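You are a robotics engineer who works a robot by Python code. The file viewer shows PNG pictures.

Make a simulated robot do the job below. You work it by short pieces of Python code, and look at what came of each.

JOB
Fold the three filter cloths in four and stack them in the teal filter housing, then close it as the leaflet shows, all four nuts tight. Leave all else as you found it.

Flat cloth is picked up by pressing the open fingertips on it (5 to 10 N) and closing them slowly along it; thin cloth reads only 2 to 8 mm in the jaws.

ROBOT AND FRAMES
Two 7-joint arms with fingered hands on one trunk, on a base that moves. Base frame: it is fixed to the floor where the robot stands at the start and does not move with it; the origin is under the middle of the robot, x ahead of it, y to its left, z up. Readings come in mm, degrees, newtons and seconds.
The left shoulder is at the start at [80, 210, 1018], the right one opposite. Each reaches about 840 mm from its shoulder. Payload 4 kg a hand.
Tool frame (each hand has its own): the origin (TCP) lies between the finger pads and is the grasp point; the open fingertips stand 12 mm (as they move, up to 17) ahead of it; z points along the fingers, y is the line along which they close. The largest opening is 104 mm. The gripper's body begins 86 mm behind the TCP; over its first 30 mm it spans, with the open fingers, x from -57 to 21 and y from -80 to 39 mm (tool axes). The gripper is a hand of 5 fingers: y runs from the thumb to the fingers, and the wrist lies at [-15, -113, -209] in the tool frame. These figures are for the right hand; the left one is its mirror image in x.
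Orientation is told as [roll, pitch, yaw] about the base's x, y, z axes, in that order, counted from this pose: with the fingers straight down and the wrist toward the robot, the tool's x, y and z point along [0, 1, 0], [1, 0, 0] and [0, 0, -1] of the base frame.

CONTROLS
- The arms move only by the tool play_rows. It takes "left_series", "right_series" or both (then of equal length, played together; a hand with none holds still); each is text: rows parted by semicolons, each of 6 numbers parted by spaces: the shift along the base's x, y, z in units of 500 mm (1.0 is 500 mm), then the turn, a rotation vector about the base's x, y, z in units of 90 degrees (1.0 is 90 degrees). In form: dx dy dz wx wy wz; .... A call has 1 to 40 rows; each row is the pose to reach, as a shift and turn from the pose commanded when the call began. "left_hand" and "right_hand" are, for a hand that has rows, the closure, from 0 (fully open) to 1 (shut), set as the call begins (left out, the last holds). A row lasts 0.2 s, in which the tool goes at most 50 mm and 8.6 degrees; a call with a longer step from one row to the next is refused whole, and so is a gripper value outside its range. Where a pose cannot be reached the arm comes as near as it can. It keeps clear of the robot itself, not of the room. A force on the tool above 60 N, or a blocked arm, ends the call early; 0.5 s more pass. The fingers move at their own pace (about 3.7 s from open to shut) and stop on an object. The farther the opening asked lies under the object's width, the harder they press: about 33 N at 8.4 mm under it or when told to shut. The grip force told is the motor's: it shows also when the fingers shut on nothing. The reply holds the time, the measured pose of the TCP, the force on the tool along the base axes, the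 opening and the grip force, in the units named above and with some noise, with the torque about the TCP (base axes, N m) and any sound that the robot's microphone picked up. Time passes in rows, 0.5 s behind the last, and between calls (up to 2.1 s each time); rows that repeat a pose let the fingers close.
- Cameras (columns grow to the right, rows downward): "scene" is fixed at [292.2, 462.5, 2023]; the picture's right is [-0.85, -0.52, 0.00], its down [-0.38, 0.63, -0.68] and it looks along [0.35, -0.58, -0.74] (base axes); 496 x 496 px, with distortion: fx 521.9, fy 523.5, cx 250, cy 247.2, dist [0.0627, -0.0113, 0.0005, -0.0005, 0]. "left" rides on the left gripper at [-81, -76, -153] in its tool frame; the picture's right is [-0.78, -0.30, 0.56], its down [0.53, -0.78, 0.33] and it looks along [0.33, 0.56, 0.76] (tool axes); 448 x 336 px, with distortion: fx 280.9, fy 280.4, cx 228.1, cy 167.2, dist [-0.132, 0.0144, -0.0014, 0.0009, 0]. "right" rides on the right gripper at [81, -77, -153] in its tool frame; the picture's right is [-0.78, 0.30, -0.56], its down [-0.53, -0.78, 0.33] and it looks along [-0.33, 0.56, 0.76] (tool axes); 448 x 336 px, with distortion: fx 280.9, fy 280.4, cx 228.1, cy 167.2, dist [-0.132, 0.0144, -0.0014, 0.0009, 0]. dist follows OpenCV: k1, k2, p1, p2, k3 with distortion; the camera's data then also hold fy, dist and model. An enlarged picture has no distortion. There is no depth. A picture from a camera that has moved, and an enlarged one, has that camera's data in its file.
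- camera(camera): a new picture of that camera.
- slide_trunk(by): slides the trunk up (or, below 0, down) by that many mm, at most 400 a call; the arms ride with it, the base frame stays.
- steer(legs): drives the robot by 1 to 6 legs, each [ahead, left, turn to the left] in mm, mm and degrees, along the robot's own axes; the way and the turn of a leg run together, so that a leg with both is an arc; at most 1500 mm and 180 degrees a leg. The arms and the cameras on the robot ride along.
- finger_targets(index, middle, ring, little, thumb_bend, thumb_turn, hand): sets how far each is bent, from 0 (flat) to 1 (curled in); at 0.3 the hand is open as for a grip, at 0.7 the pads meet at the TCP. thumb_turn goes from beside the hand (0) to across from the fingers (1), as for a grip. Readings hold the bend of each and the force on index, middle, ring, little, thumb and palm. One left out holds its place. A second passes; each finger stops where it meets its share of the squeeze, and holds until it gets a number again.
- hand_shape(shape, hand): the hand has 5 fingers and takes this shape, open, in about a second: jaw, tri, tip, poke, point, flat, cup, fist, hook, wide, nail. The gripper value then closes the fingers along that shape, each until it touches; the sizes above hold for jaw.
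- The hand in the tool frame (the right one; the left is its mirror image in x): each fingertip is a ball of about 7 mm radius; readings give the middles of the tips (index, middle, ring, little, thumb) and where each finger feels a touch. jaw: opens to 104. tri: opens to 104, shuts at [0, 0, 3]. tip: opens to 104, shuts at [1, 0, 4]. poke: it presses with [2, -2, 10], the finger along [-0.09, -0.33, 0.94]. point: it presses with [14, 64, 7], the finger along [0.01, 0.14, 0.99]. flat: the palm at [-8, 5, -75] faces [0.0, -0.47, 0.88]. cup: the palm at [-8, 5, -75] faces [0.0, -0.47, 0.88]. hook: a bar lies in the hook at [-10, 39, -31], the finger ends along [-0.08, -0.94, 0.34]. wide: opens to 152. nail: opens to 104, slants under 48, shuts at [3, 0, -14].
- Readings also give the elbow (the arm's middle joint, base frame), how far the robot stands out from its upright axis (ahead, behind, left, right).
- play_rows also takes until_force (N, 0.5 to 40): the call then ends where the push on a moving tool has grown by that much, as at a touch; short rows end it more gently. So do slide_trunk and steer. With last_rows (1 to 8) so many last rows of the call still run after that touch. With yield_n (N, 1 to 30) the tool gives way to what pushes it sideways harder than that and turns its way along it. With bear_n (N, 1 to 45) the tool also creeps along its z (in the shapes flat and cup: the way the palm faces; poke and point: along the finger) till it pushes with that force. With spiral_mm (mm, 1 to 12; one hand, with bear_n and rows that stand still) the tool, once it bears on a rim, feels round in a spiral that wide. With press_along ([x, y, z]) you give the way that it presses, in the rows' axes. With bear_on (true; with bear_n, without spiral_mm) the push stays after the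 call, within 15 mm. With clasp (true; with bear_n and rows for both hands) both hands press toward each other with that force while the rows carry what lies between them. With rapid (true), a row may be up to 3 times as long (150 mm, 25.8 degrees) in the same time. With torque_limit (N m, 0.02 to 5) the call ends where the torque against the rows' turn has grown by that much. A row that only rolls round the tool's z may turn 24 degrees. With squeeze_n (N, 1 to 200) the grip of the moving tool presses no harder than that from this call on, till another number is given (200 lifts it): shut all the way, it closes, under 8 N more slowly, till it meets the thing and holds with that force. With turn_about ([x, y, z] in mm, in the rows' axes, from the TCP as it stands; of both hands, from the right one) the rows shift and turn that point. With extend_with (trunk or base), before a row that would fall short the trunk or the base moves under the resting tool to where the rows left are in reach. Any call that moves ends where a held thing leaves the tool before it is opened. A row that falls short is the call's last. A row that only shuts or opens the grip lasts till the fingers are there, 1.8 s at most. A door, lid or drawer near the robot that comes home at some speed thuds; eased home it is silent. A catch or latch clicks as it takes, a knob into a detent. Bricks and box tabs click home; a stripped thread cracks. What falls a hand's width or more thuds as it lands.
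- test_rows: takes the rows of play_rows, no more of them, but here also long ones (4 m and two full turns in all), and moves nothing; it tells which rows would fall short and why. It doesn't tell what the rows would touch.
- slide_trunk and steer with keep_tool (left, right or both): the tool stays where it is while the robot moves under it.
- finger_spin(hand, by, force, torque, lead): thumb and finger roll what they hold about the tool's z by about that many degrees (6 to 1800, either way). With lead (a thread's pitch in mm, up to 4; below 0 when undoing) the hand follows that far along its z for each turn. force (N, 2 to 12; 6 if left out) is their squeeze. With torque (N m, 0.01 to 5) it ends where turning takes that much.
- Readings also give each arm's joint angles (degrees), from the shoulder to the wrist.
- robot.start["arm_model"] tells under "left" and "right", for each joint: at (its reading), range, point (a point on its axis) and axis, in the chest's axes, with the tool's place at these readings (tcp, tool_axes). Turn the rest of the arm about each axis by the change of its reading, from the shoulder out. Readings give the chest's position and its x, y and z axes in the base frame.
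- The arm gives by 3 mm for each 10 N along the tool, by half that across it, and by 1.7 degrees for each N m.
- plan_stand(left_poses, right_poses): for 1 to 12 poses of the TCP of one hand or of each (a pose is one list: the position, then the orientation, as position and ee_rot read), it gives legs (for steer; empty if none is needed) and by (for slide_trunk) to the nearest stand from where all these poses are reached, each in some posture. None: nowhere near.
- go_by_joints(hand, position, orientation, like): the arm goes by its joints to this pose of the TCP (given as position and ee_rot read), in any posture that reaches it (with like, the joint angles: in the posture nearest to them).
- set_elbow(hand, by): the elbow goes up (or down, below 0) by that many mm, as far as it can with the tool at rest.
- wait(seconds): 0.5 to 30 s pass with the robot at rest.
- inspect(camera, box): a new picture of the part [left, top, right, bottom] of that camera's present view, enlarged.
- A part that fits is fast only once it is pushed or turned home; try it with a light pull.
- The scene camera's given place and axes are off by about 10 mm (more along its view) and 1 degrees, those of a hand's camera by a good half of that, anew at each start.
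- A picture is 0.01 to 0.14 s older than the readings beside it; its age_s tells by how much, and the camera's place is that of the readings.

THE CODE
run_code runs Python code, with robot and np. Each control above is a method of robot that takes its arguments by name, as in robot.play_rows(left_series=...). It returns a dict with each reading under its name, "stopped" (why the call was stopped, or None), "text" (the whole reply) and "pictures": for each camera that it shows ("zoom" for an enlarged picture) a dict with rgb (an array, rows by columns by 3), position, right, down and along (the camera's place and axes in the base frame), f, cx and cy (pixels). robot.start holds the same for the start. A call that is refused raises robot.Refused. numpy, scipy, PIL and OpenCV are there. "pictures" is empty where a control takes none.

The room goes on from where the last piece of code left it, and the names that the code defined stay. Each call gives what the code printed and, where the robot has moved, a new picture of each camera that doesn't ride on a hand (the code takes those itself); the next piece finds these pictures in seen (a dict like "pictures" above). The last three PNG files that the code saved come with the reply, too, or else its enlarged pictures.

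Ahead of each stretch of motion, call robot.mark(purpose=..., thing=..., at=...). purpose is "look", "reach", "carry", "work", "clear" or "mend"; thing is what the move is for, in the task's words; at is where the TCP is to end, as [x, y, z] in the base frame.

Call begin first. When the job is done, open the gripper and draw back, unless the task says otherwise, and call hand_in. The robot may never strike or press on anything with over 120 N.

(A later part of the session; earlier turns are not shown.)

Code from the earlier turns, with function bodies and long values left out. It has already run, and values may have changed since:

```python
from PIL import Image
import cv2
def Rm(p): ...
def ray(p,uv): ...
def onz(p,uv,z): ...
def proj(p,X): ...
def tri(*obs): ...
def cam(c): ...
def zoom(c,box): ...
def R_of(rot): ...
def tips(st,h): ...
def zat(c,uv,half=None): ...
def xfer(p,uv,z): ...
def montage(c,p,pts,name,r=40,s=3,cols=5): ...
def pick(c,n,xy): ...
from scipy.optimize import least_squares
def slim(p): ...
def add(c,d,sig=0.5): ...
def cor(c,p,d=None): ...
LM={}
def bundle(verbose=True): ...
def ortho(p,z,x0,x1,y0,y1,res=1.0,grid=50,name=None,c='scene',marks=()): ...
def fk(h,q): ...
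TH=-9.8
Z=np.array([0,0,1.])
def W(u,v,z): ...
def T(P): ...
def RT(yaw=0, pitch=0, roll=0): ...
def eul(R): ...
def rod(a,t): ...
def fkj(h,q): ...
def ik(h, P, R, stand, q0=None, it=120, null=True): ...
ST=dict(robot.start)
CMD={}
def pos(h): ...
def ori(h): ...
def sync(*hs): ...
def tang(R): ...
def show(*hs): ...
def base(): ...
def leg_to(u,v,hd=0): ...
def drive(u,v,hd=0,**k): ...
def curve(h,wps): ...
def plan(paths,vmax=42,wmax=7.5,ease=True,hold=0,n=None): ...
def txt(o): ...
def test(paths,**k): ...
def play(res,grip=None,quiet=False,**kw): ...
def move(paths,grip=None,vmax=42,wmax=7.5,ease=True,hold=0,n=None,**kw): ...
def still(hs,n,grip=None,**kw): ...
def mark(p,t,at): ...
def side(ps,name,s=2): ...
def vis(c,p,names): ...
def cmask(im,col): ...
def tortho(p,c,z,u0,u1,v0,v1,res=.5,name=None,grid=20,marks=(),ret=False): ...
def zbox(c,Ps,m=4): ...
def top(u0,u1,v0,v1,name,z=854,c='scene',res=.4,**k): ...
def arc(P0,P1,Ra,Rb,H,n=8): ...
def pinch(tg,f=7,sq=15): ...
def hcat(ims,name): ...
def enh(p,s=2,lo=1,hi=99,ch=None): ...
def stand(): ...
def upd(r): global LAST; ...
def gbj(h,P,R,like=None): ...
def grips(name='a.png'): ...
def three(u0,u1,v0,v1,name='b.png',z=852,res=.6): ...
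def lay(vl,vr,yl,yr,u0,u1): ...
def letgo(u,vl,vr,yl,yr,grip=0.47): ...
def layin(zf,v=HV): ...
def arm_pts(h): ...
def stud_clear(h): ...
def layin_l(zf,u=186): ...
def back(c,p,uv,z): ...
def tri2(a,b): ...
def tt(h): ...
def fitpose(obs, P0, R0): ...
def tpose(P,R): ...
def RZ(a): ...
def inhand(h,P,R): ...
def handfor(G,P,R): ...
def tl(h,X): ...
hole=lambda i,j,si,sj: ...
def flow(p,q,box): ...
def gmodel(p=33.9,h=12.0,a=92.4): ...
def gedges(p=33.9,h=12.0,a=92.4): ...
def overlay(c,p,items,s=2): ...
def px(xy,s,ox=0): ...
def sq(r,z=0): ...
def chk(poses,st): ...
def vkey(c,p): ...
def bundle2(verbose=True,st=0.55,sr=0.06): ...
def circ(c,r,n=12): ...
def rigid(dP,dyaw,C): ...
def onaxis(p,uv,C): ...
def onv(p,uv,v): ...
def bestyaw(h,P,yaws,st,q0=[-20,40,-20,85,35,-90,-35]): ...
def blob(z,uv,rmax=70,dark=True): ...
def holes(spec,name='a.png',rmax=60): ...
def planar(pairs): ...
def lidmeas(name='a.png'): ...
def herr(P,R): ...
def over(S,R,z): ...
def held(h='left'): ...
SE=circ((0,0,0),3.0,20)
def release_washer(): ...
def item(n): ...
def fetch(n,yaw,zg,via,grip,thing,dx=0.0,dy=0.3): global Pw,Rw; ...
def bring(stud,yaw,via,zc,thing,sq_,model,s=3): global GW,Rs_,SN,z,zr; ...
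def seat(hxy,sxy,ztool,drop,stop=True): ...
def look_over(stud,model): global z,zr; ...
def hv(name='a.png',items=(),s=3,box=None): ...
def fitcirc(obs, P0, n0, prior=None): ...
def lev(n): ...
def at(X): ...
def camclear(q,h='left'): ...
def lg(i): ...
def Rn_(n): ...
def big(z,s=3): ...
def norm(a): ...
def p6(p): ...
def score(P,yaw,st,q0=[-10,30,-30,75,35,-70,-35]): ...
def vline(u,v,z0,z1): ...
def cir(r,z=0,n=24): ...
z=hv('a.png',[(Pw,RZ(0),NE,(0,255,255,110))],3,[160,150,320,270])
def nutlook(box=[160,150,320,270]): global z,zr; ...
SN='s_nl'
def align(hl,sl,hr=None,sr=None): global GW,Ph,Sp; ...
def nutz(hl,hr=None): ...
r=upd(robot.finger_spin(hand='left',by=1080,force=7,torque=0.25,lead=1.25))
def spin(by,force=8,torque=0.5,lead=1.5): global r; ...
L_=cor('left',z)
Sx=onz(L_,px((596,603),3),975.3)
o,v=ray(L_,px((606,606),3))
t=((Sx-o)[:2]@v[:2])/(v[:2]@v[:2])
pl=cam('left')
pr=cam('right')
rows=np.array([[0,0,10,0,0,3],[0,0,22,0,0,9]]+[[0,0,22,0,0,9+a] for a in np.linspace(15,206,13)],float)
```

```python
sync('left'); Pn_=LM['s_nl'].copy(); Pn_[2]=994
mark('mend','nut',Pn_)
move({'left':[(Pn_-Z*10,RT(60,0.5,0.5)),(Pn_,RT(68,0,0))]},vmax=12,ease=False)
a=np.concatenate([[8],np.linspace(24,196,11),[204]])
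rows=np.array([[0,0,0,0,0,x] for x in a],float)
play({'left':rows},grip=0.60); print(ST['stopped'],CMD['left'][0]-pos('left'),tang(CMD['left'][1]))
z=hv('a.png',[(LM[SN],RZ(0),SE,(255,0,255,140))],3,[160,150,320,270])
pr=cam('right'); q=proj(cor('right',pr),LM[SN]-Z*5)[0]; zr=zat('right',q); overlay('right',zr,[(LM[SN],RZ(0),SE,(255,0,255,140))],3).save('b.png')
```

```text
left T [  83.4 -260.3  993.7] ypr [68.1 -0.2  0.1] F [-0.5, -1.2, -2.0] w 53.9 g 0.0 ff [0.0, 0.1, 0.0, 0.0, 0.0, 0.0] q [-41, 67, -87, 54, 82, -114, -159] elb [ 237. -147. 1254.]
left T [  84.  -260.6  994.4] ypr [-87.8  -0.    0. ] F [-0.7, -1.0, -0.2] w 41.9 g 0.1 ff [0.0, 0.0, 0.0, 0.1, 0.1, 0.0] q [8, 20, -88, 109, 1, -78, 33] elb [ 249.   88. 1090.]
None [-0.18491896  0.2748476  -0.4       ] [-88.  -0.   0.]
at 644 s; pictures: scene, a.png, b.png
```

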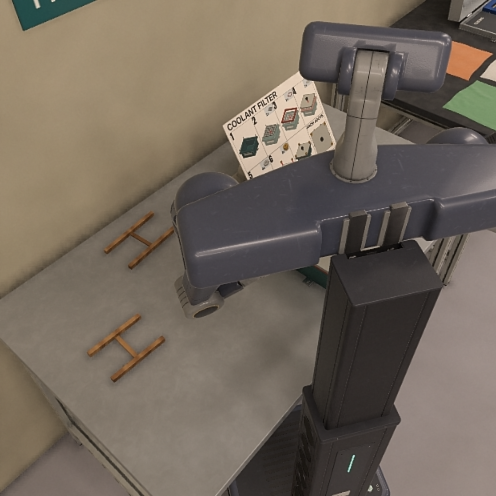

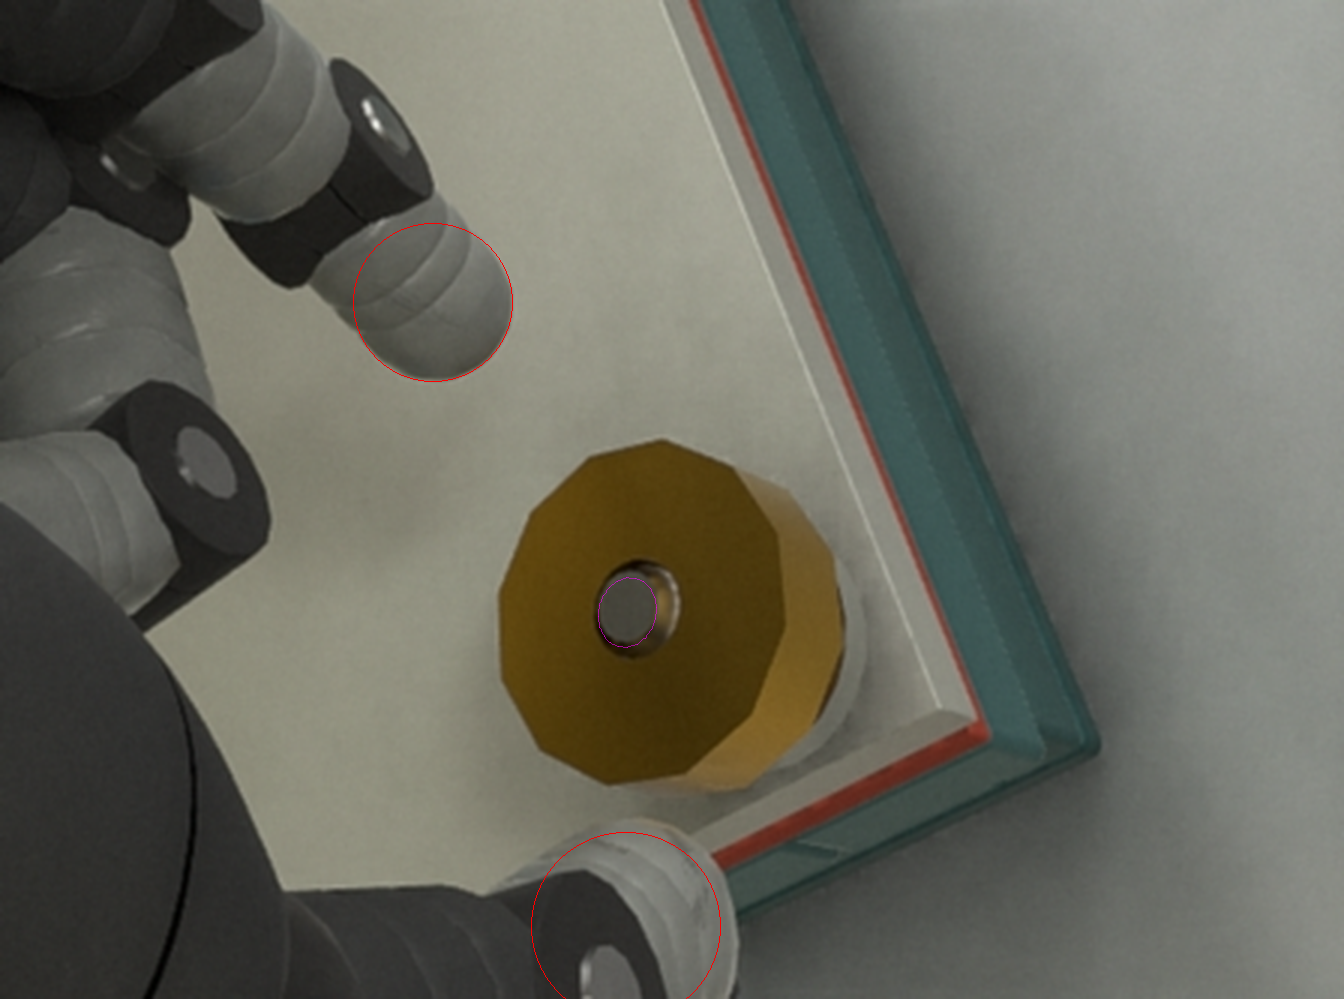

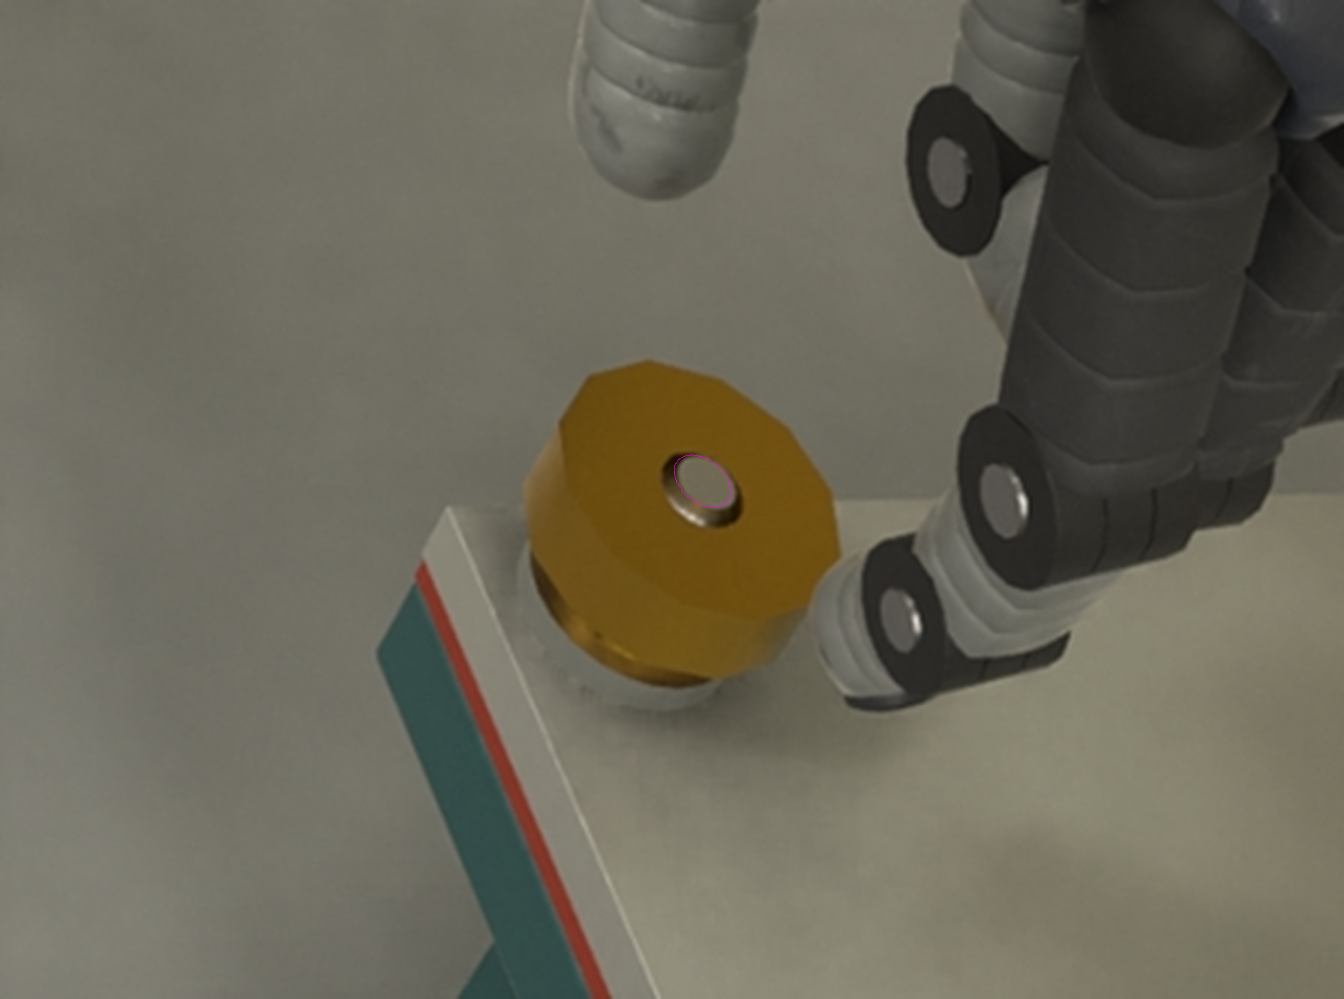

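```python
from scipy.ndimage import distance_transform_edt as edt, map_coordinates as mapc, binary_fill_holes
def nutfit(c,pic,S,z0=974.3,name=None,Rn=15.0):
    q=cor(c,pic); a=np.array(Image.fromarray(pic['rgb']).resize((1344,int(pic['rgb'].shape[0]*3)),Image.BICUBIC)).astype(float)
    sat=(a[...,0]-a[...,2])/(a[...,0]+a[...,2]+8); m=binary_fill_holes(cv2.GaussianBlur(sat,(0,0),1.2)>0.33)
    D=edt(~m)-edt(m); D=D-0.5*np.sign(D); o=np.array(q['position'])-S; az=np.arctan2(o[1],o[0])
    def pts(zt,ph,R=Rn,dxy=(0,0)):
        an=np.radians(ph+TH)+np.arange(13)*np.pi/6; Vx=np.column_stack([S[0]+dxy[0]+R*np.cos(an),S[1]+dxy[1]+R*np.sin(an),np.full(13,zt)])
        X=np.concatenate([np.linspace(Vx[i],Vx[i+1],8,endpoint=False) for i in range(12)])
        return X,np.cos(np.arctan2(X[:,1]-S[1],X[:,0]-S[0])-az)
    best=None
    for ph in np.arange(0,30,5.):
        X,cs=pts(z0,ph); sel=cs<-0.1
        def f(x):
            uv=(proj(q,pts(x[0],x[1],Rn,x[2]*np.array([-np.sin(az),np.cos(az)]))[0][sel])+.5)*3-.5; return mapc(D,[uv[:,1],uv[:,0]],order=1,mode='nearest')
        s=least_squares(f,[z0,ph,0],loss='cauchy',f_scale=0.8,diff_step=None,x_scale=[.2,2,.2])
        if best is None or s.cost<best.cost: best=s
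    zt,ph,dx=best.x
    if name:
        X,_=pts(zt,ph,Rn,dx*np.array([-np.sin(az),np.cos(az)])); overlay(c,pic,[(np.zeros(3),np.eye(3),[(X[i],X[(i+8)%96]) for i in range(0,96,8)],(0,255,255,150))],3).save(name)
    return round(zt,2),round(ph%30,1),round(dx,2),round(best.cost,1)
print(nutfit('right',zr,LM[SN],name='b.png'),nutfit('left',z,LM[SN],name='a.png'))
Pg=LM[SN].copy(); Pg[2]=972.8; Pg+=0.3*RT(-88)[:,1]*0
mark('work','nut',Pg); sync('left')
move({'left':[(Pg+Z*8,RT(-88,0,0)),(Pg,None)]},vmax=9)
still(['left'],6,grip=1.0,squeeze_n=200)
print(tt('left')[[0,4]].tolist(),ST.get('left_touch'),ST['left_ft_torque'])
def rz(name='b.png'):
    global zr
    pr=cam('right'); q=proj(cor('right',pr),LM[SN]-Z*5)[0]; zr=zat('right',q); return nutfit('right',zr,LM[SN],name=name)
print(rz('c.png'))
```

```text
(np.float64(974.27), np.float64(29.1), np.float64(0.36), np.float64(2.9)) (np.float64(974.22), np.float64(29.2), np.float64(0.53), np.float64(2.0))
left T [  82.8 -260.2  972.2] ypr [-88.1  -0.2   0.1] F [-0.5, -1.6, 0.3] w 41.9 g 0.0 ff [0.0, 0.0, 0.0, 0.0, 0.0, 0.0] q [12, 19, -93, 106, -1, -73, 33] elb [ 247.   97. 1089.]
left T [  83.5 -259.7  972.1] ypr [-88.1  -0.1   0.2] F [-0.3, -1.8, 0.4] w 20.4 g 33.3 ff [29.7, 0.1, 0.0, 0.0, 29.4, 0.1] q [12, 19, -94, 107, -1, -73, 33] elb [ 246.   98. 1088.]
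[[-0.2, 18.2, 3.5], [-1.3, -15.9, 2.2]] [[0.2, 16.3, 3.7], None, None, None, [-0.3, -12.0, 2.0]] [0.38, -0.08, 0.19]
(np.float64(974.0), np.float64(29.2), np.float64(0.51), np.float64(34.8))
at 648 s; pictures: scene, b.png, a.png, c.png
```

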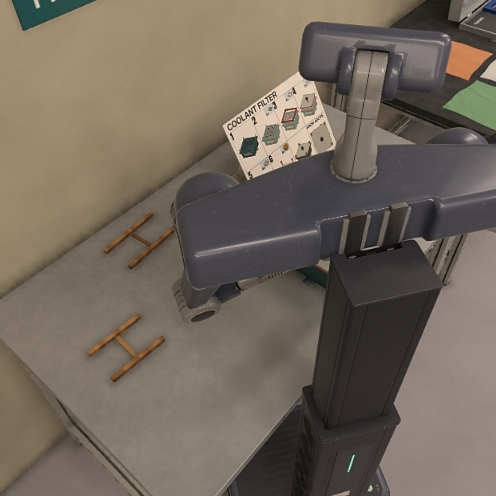

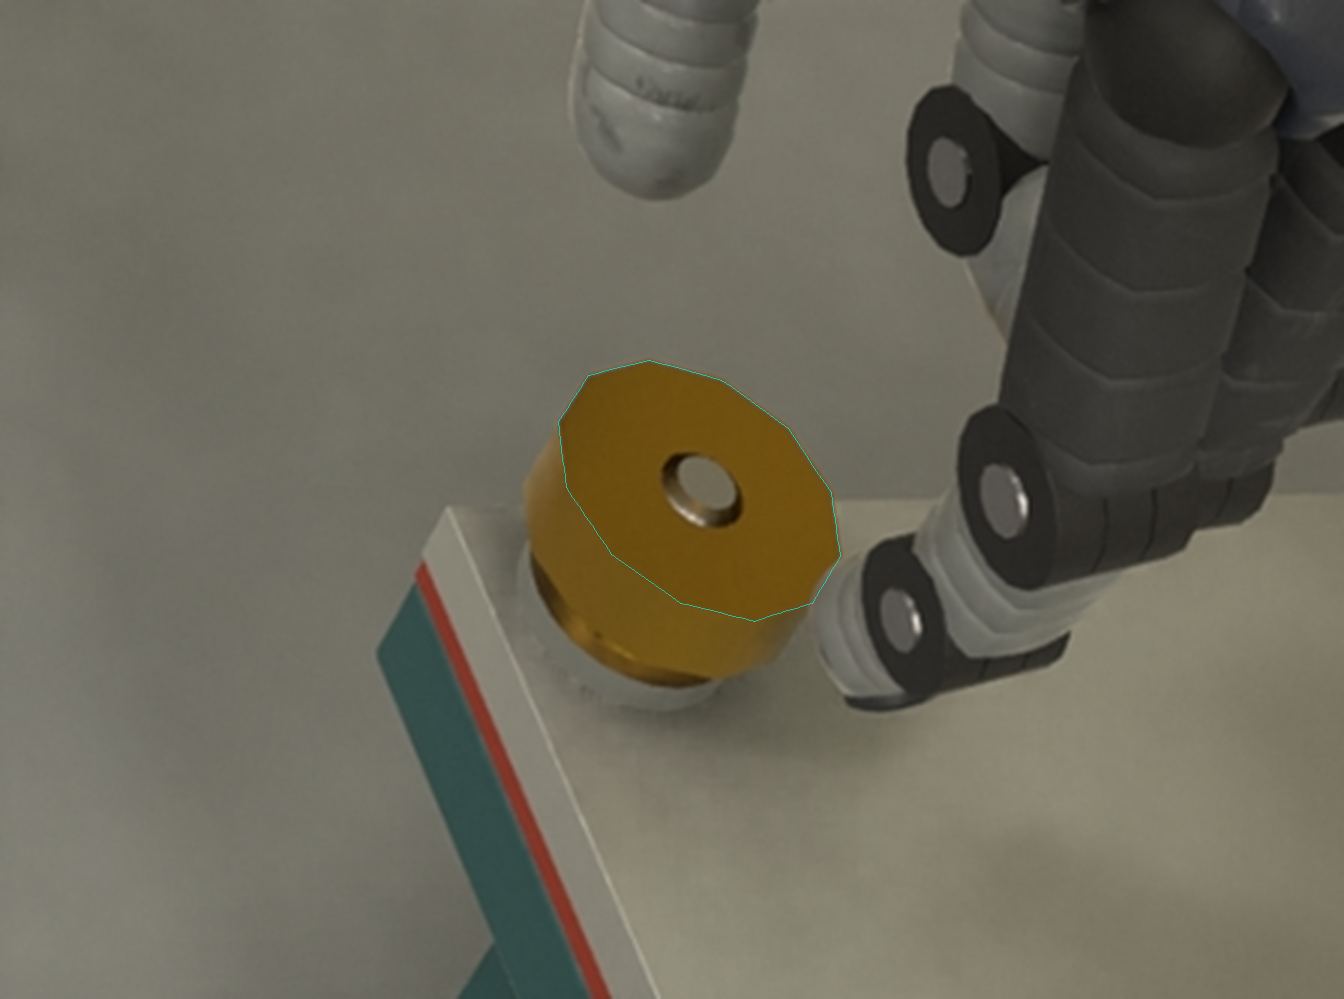

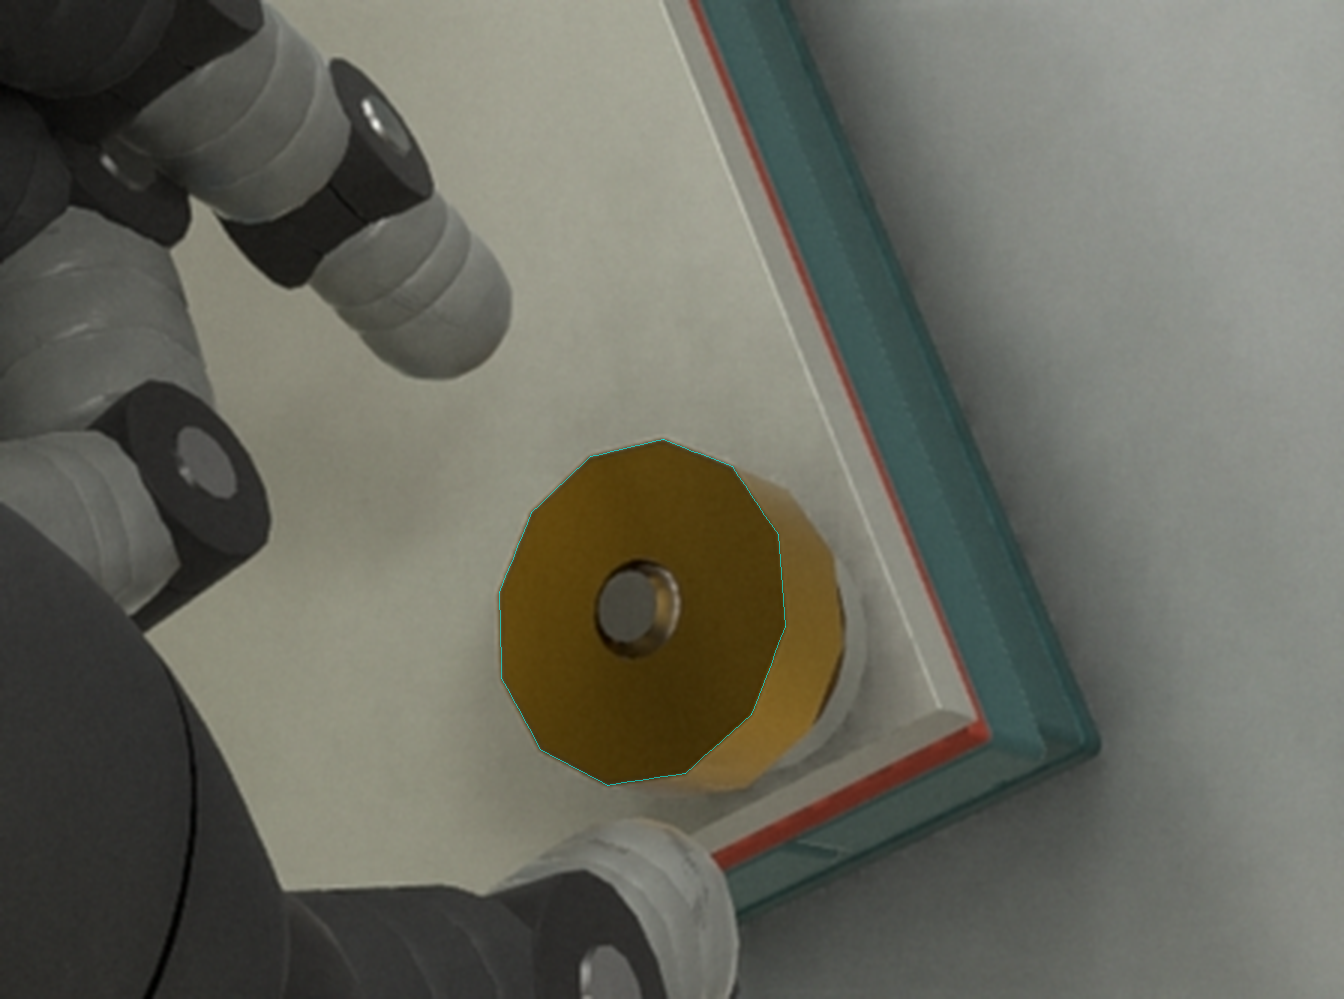

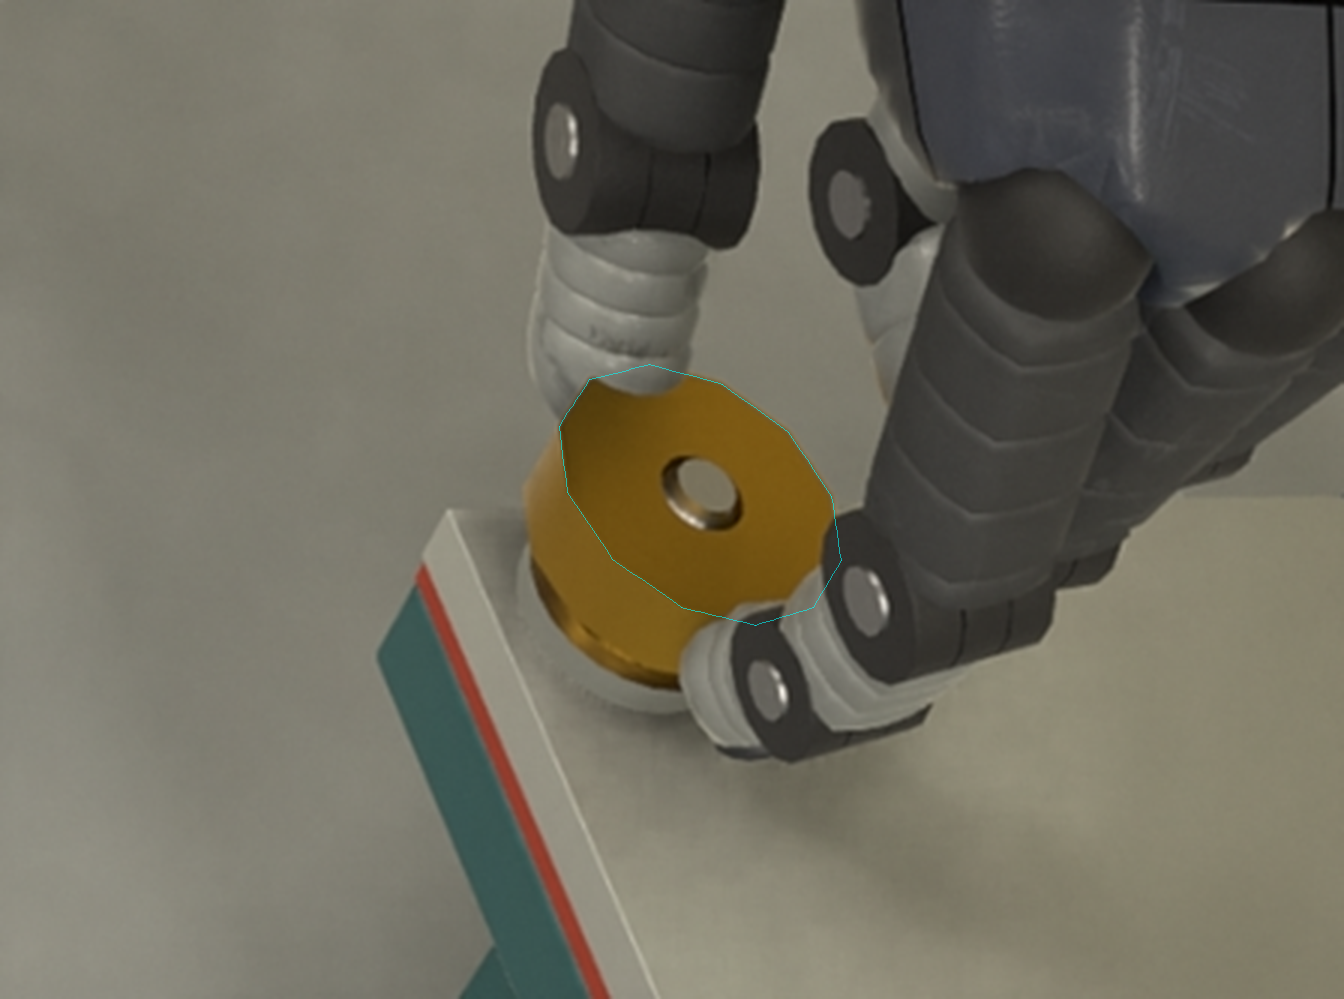

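```python
def wturn(deg,lim,step=3.0):
    n=int(np.ceil(abs(deg)/step)); rows=np.array([[0,0,0,0,0,-x] for x in np.linspace(deg/n,deg,n)],float)
    y0=tang(ori('left'))[0]; t0=ST['left_ft_torque']
    play({'left':rows},torque_limit=lim); print('turned',round(y0-tang(ori('left'))[0],1),'torque',t0,'->',ST['left_ft_torque'],ST['stopped'],[l for l in ST['text'].split('\n') if 'sound' in l or 'heard' in l])
    print(tt('left')[[0,4]].tolist(),ST.get('left_touch'))
wturn(21,0.7)
print(rz('b.png')); z=hv('a.png',[],3,[160,150,320,270]); print(nutfit('left',z,LM[SN]))
```

```text
left T [  86.  -260.2  972. ] ypr [-1.084e+02 -1.000e-01  6.000e-01] F [3.7, -1.9, -0.1] w 20.8 g 33.3 ff [31.0, 0.1, 0.0, 0.0, 31.5, 0.0] q [16, 28, -96, 106, 19, -65, 14] elb [ 291.   90. 1109.]
turned 20.3 torque [0.38, -0.08, 0.19] -> [0.35, -0.08, 0.37] None []
[[0.1, 20.3, 4.5], [-6.2, -15.9, 2.5]] [[-0.3, 15.6, 3.9], None, None, None, [-3.4, -12.2, 1.9]]
(np.float64(973.95), np.float64(22.3), np.float64(0.28), np.float64(64.4))
(np.float64(973.8), np.float64(20.9), np.float64(0.81), np.float64(16.0))
at 650 s; pictures: scene, b.png, a.png
```

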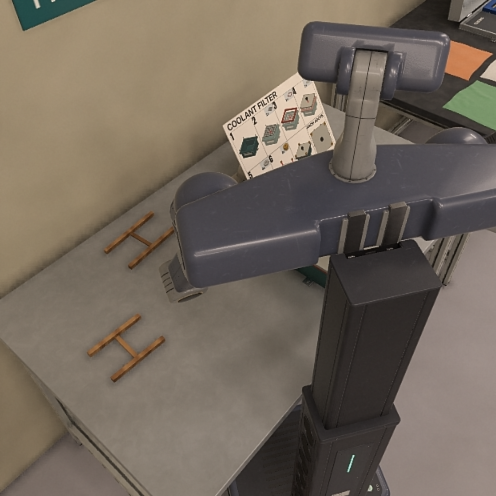

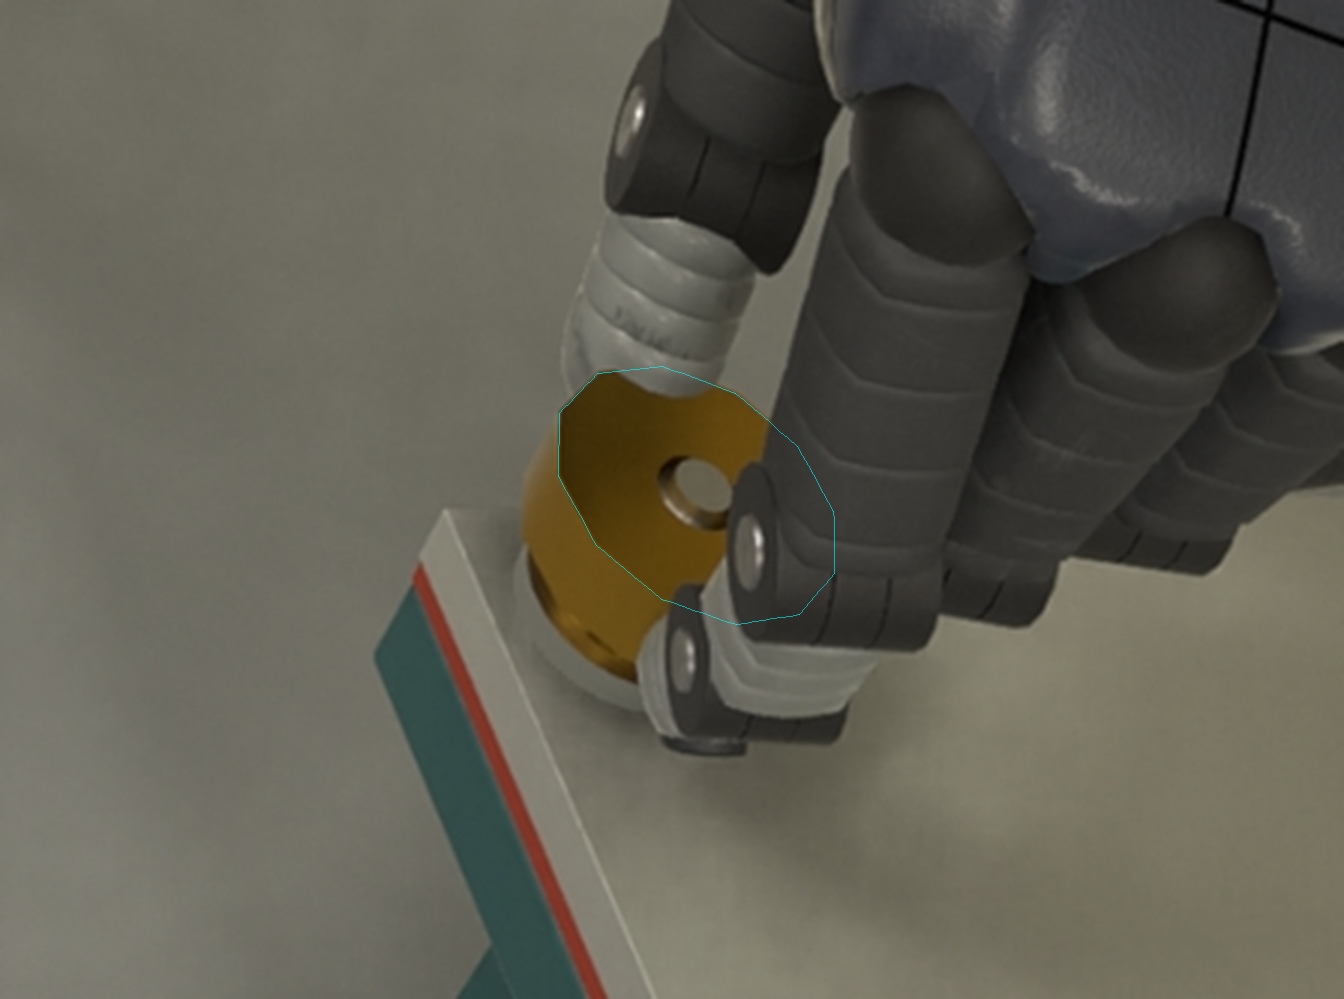

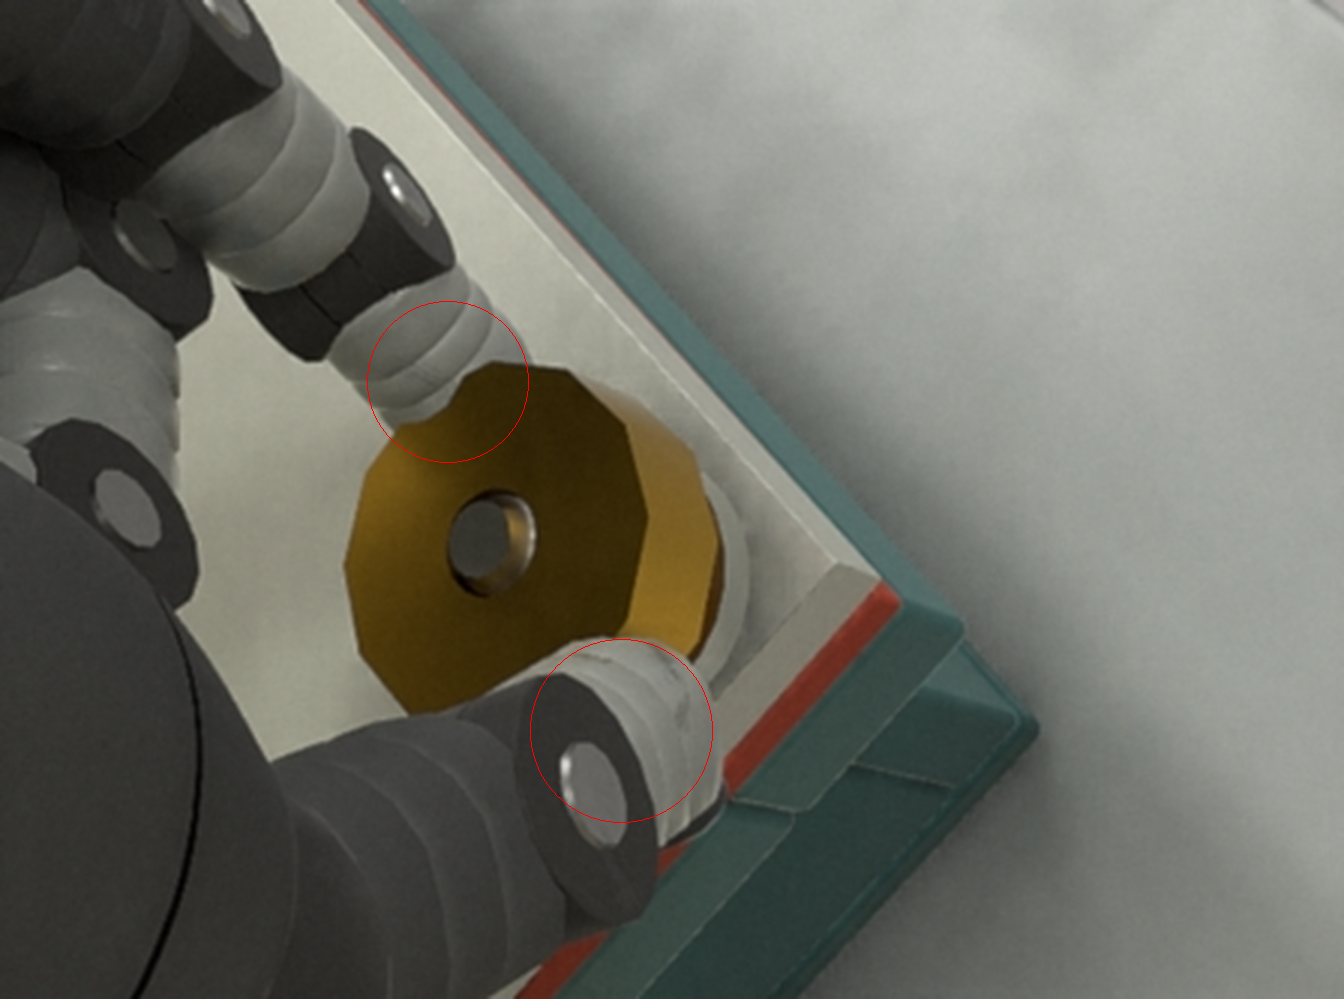

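```python
wturn(15,0.7)
z=hv('a.png',[],3,[160,150,320,270]); print(nutfit('left',z,LM[SN],name='b.png'))
```

```text
left T [  85.4 -260.   971.9] ypr [-1.234e+02 -0.000e+00  1.000e-01] F [5.3, -0.6, 0.2] w 20.8 g 33.1 ff [30.4, 0.1, 0.0, 0.0, 32.4, 0.1] q [15, 37, -96, 102, 37, -59, -2] elb [ 327.   74. 1133.]
turned 15.0 torque [0.35, -0.08, 0.37] -> [0.29, 0.1, 0.47] None []
[[0.1, 20.3, 4.5], [-3.7, -16.0, 1.5]] [[-1.5, 17.2, 3.8], None, None, None, [-2.0, -12.2, 1.5]]
(np.float64(973.56), np.float64(6.8), np.float64(1.12), np.float64(18.2))
at 651 s; pictures: scene, a.png, b.png
```

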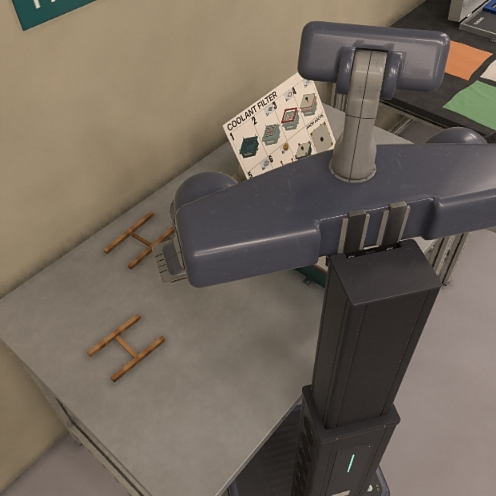

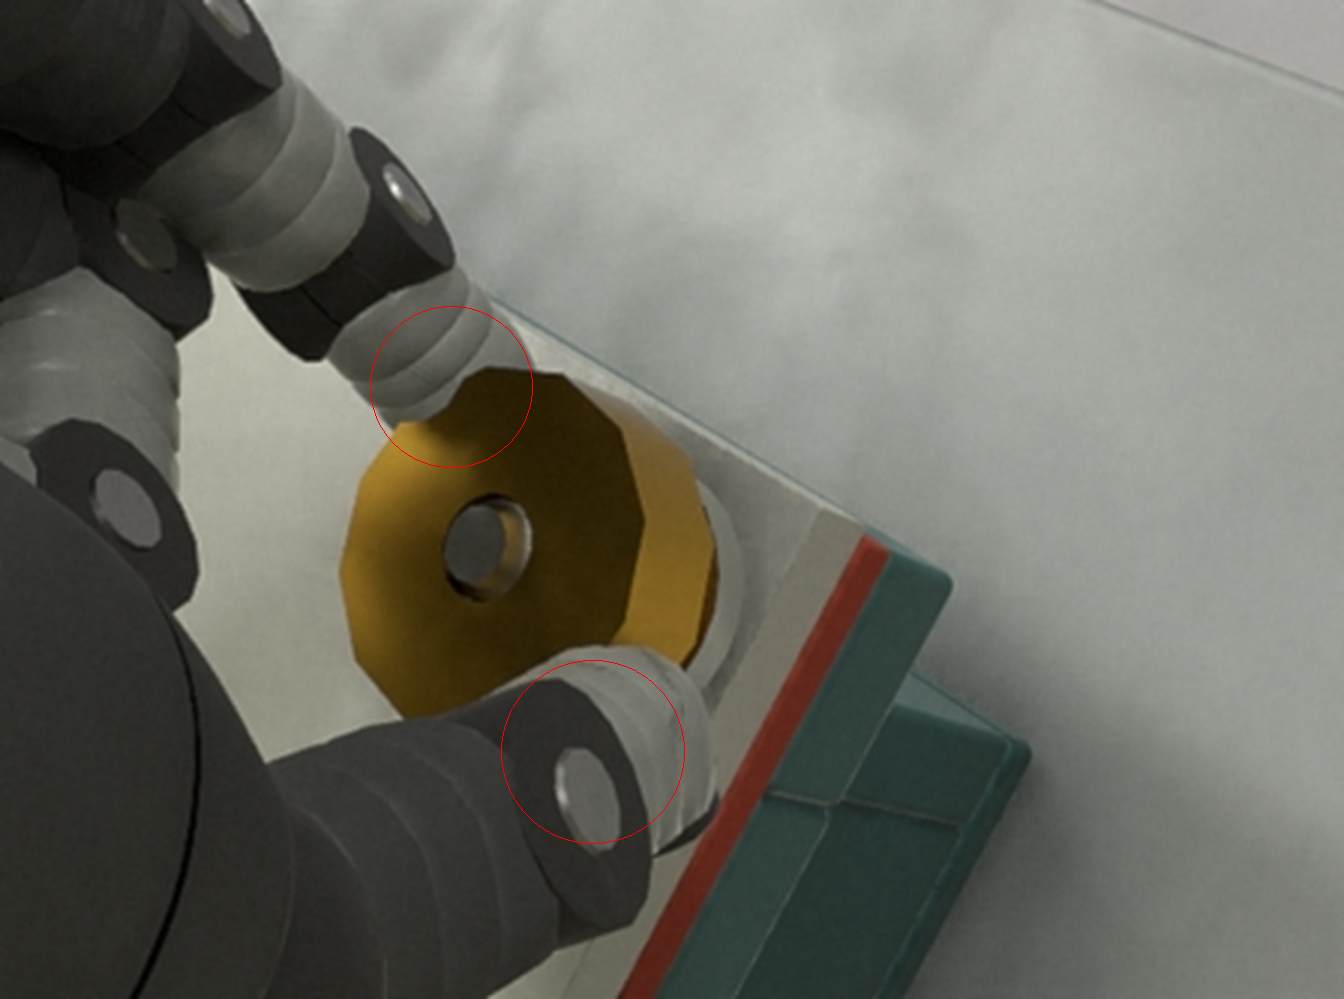

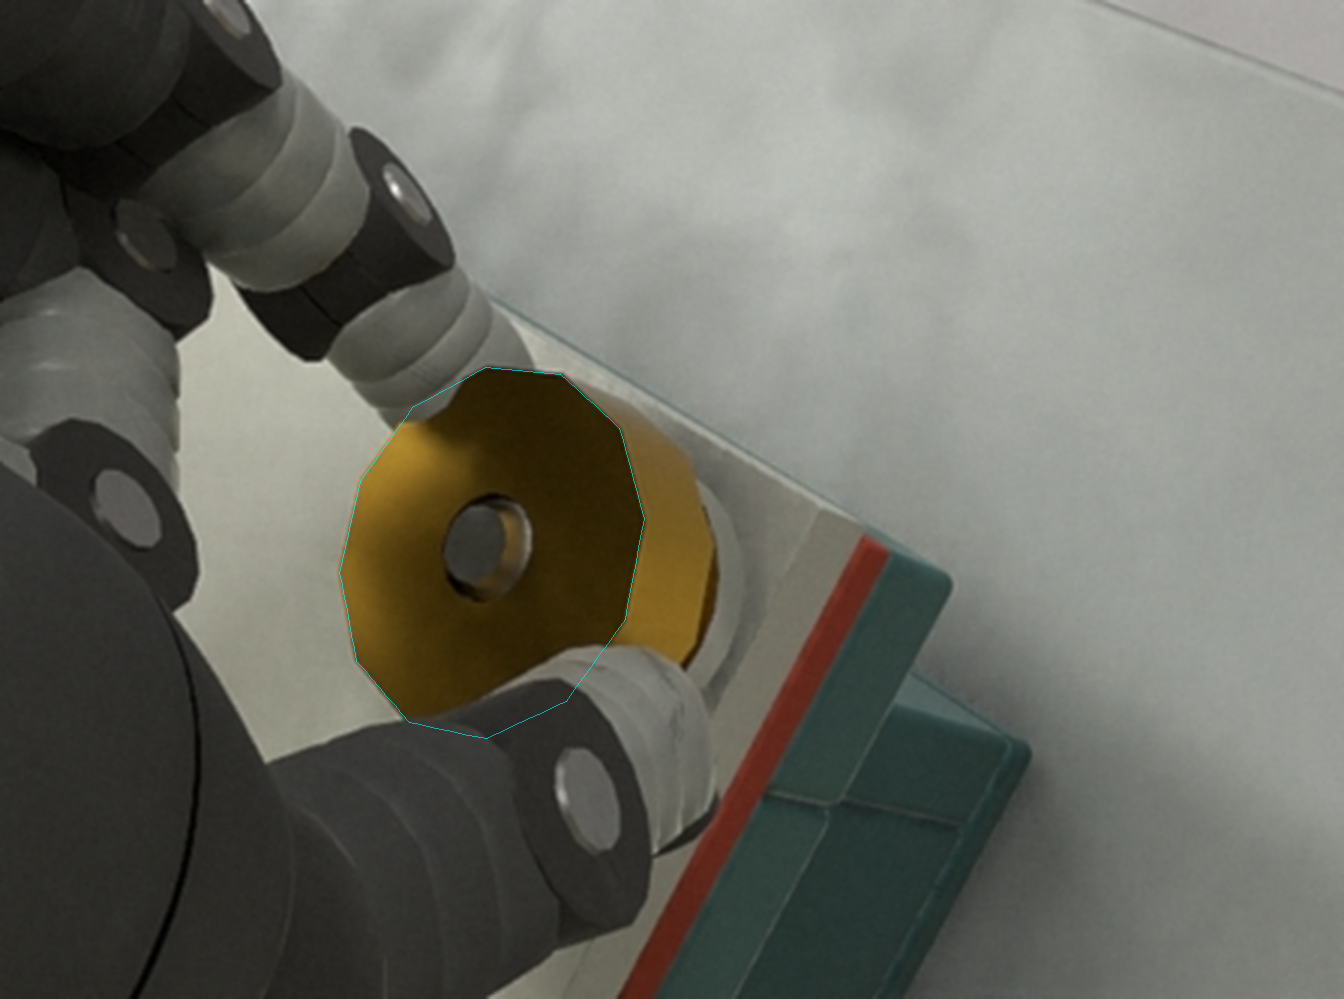

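```python
def lag(name='a.png'):
    global z
    z=zoom('left',[160,150,320,270]); f=nutfit('left',z,LM[SN],name=name); y=tang(ori('left'))[0]
    print('nut z %.2f phase %.1f  nut-in-hand %.1f cost %.0f'%(f[0],f[1],(f[1]-y)%30,f[3])); return (f[1]-y)%30
lag(None)
wturn(40,0.5,4); lag()
```

```text
nut z 973.58 phase 6.2  nut-in-hand 9.6 cost 14
>> stopped in row 6 (left hand): the held thing left the tool; the commanded pose is now the measured one ['stopped in row 6 (left hand): the held thing left the tool; the commanded pose is now the measured one']
left T [  83.1 -241.8  968. ] ypr [-145.4   -1.    -0.9] F [11.1, 14.5, 1.6] w 4.6 g 32.6 ff [0.0, 0.1, 0.0, 0.0, 35.8, 0.0] q [11, 46, -97, 97, 61, -58, -27] elb [ 355.   50. 1163.]
turned 22.0 torque [0.29, 0.1, 0.47] -> [0.38, 0.15, 0.1] stopped in row 6 (left hand): the held thing left the tool; the commanded pose is now the measured one []
[[-6.5, -16.0, -8.0], [4.0, -3.5, -0.9]] [None, None, None, None, [3.1, -5.3, -5.9]]
nut z 972.55 phase 25.6  nut-in-hand 21.0 cost 65
at 653 s; pictures: scene, a.png
```

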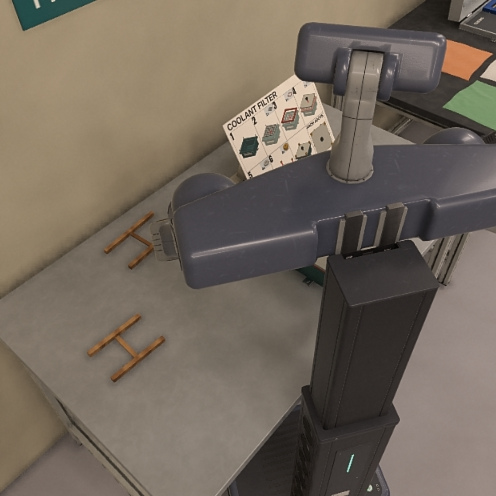

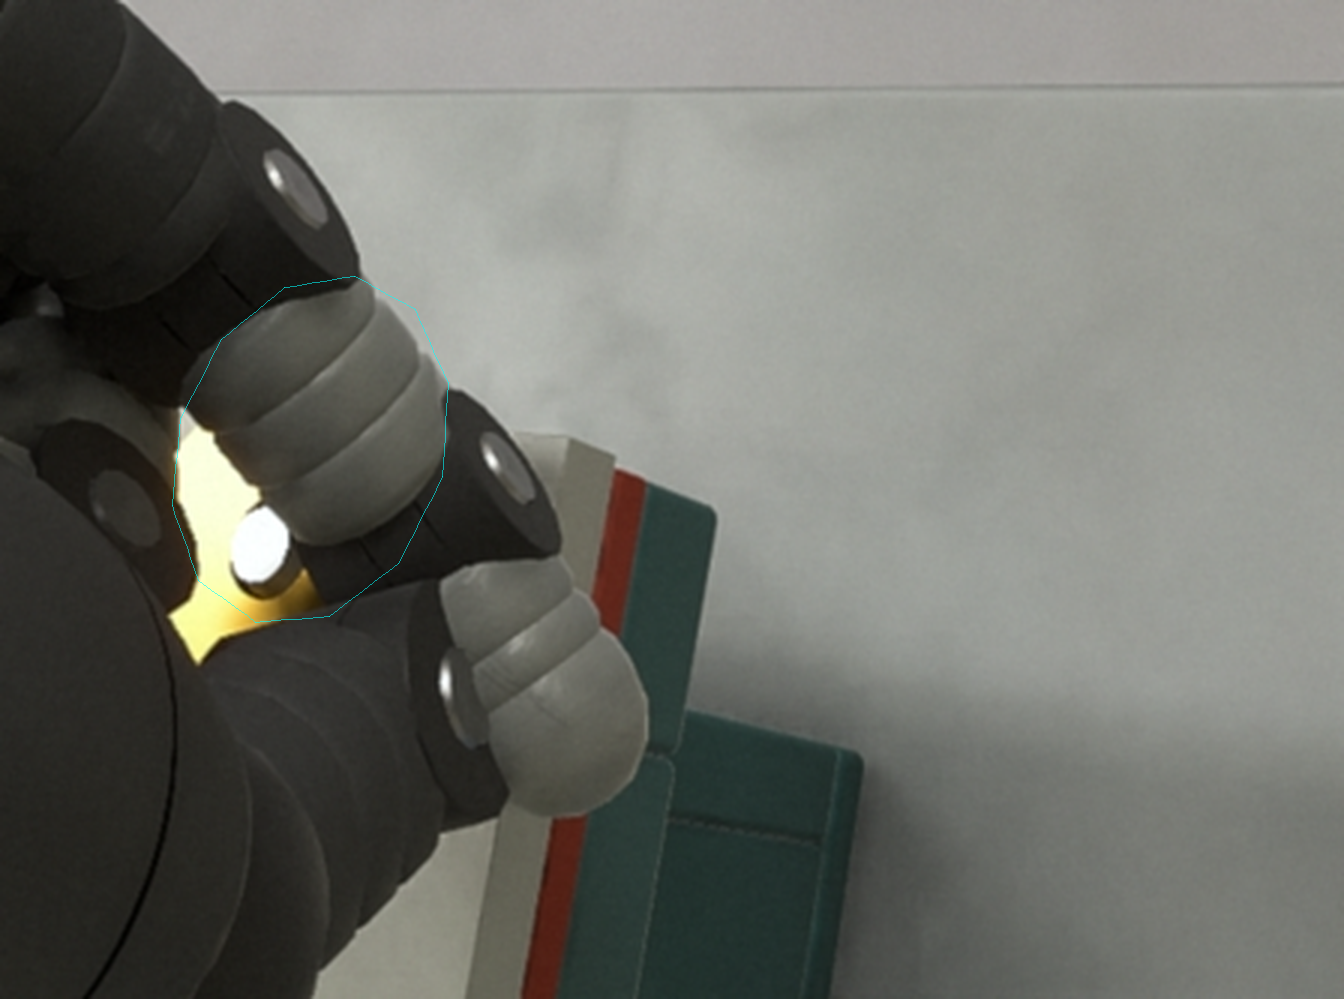

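```python
Sx=onz(cor('left',z),px((258,545),3),975.3); print(T(Sx).round(1),tl('left',Sx)); print(ST['text'])
pr=cam('right'); q=proj(cor('right',pr),LM[SN]-Z*5)[0]; zr=zat('right',q); overlay('right',zr,[(LM[SN],RZ(0),SE,(255,0,255,140))],3).save('b.png')
q=proj(cor('right',pr),LM['s_nr']-Z*5)[0]; z3=zat('right',q); overlay('right',z3,[(LM['s_nr'],RZ(0),SE,(255,0,255,140))],3).save('c.png')
```

```text
[  82.7 -259.9  975.3] [14.5 10.5 -7.7]
time_s: 652.9
left_position: [546.3, -339.7, 968.0]
left_ee_rot: [-0.9, 1.0, -155.2]
left_force: [11.1, 14.5, 1.6]
left_ft_torque: [0.38, 0.15, 0.1]
left_gripper_width: 4.6
left_grasp_force: 32.6
left_shape: tip
left_bend: [0.79, 1.0, 1.0, 1.0, 0.67, 1.0]
left_finger forces: [0.0, 0.1, 0.0, 0.0, 35.8, 0.0]
left_fingertips: [[-6.5, -16.0, -8.0], [7.8, -2.2, -58.5], [25.0, -4.2, -66.8], [36.3, -4.8, -69.4], [4.0, -3.5, -0.9]]
left_touch: [-, -, -, -, [3.1, -5.3, -5.9]]
left_joint angles: [11.4, 45.5, -96.6, 97.2, 61.3, -58.0, -27.0]
left_elbow: [864.0, -99.0, 1163.0]
right_position: [358.1, -590.2, 1170.2]
right_ee_rot: [0.0, 0.5, 30.5]
right_force: [-1.5, -1.4, 0.4]
right_ft_torque: [0.08, -0.35, -0.03]
right_gripper_width: 38.2
right_grasp_force: 0.1
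right_shape: jaw
right_bend: [0.54, 0.55, 0.55, 0.55, 0.55, 1.0]
right_finger forces: [0.0, 0.0, 0.0, 0.0, 0.0, 0.0]
right_fingertips: [[6.5, 26.6, 3.7], [-11.4, 26.0, 3.8], [-28.9, 26.2, 1.4], [-43.5, 29.2, -12.2], [-0.2, -27.5, 3.3]]
right_joint angles: [106.6, 70.4, -69.0, 94.6, 109.8, -109.2, -80.0]
right_elbow: [126.0, -420.0, 1265.0]
left joints allow a turn about the tool's z of: [160.0, -120.0]
trunk travel left (down, up): [-747.0, 93.0]
robot x, y, heading: [469.7, -92.5, -44.4]
stands out: [360.0, 270.0, 330.0, 600.0]
chest position: [471.7, -93.5, 1371.8]
chest axes: [[0.7167, -0.6974, -0.0017], [0.6974, 0.7167, -0.002], [0.0026, 0.0002, 1.0]]
stopped in row 6 (left hand): the held thing left the tool; the commanded pose is now the measured one
at 653 s; pictures: b.png, c.png
```

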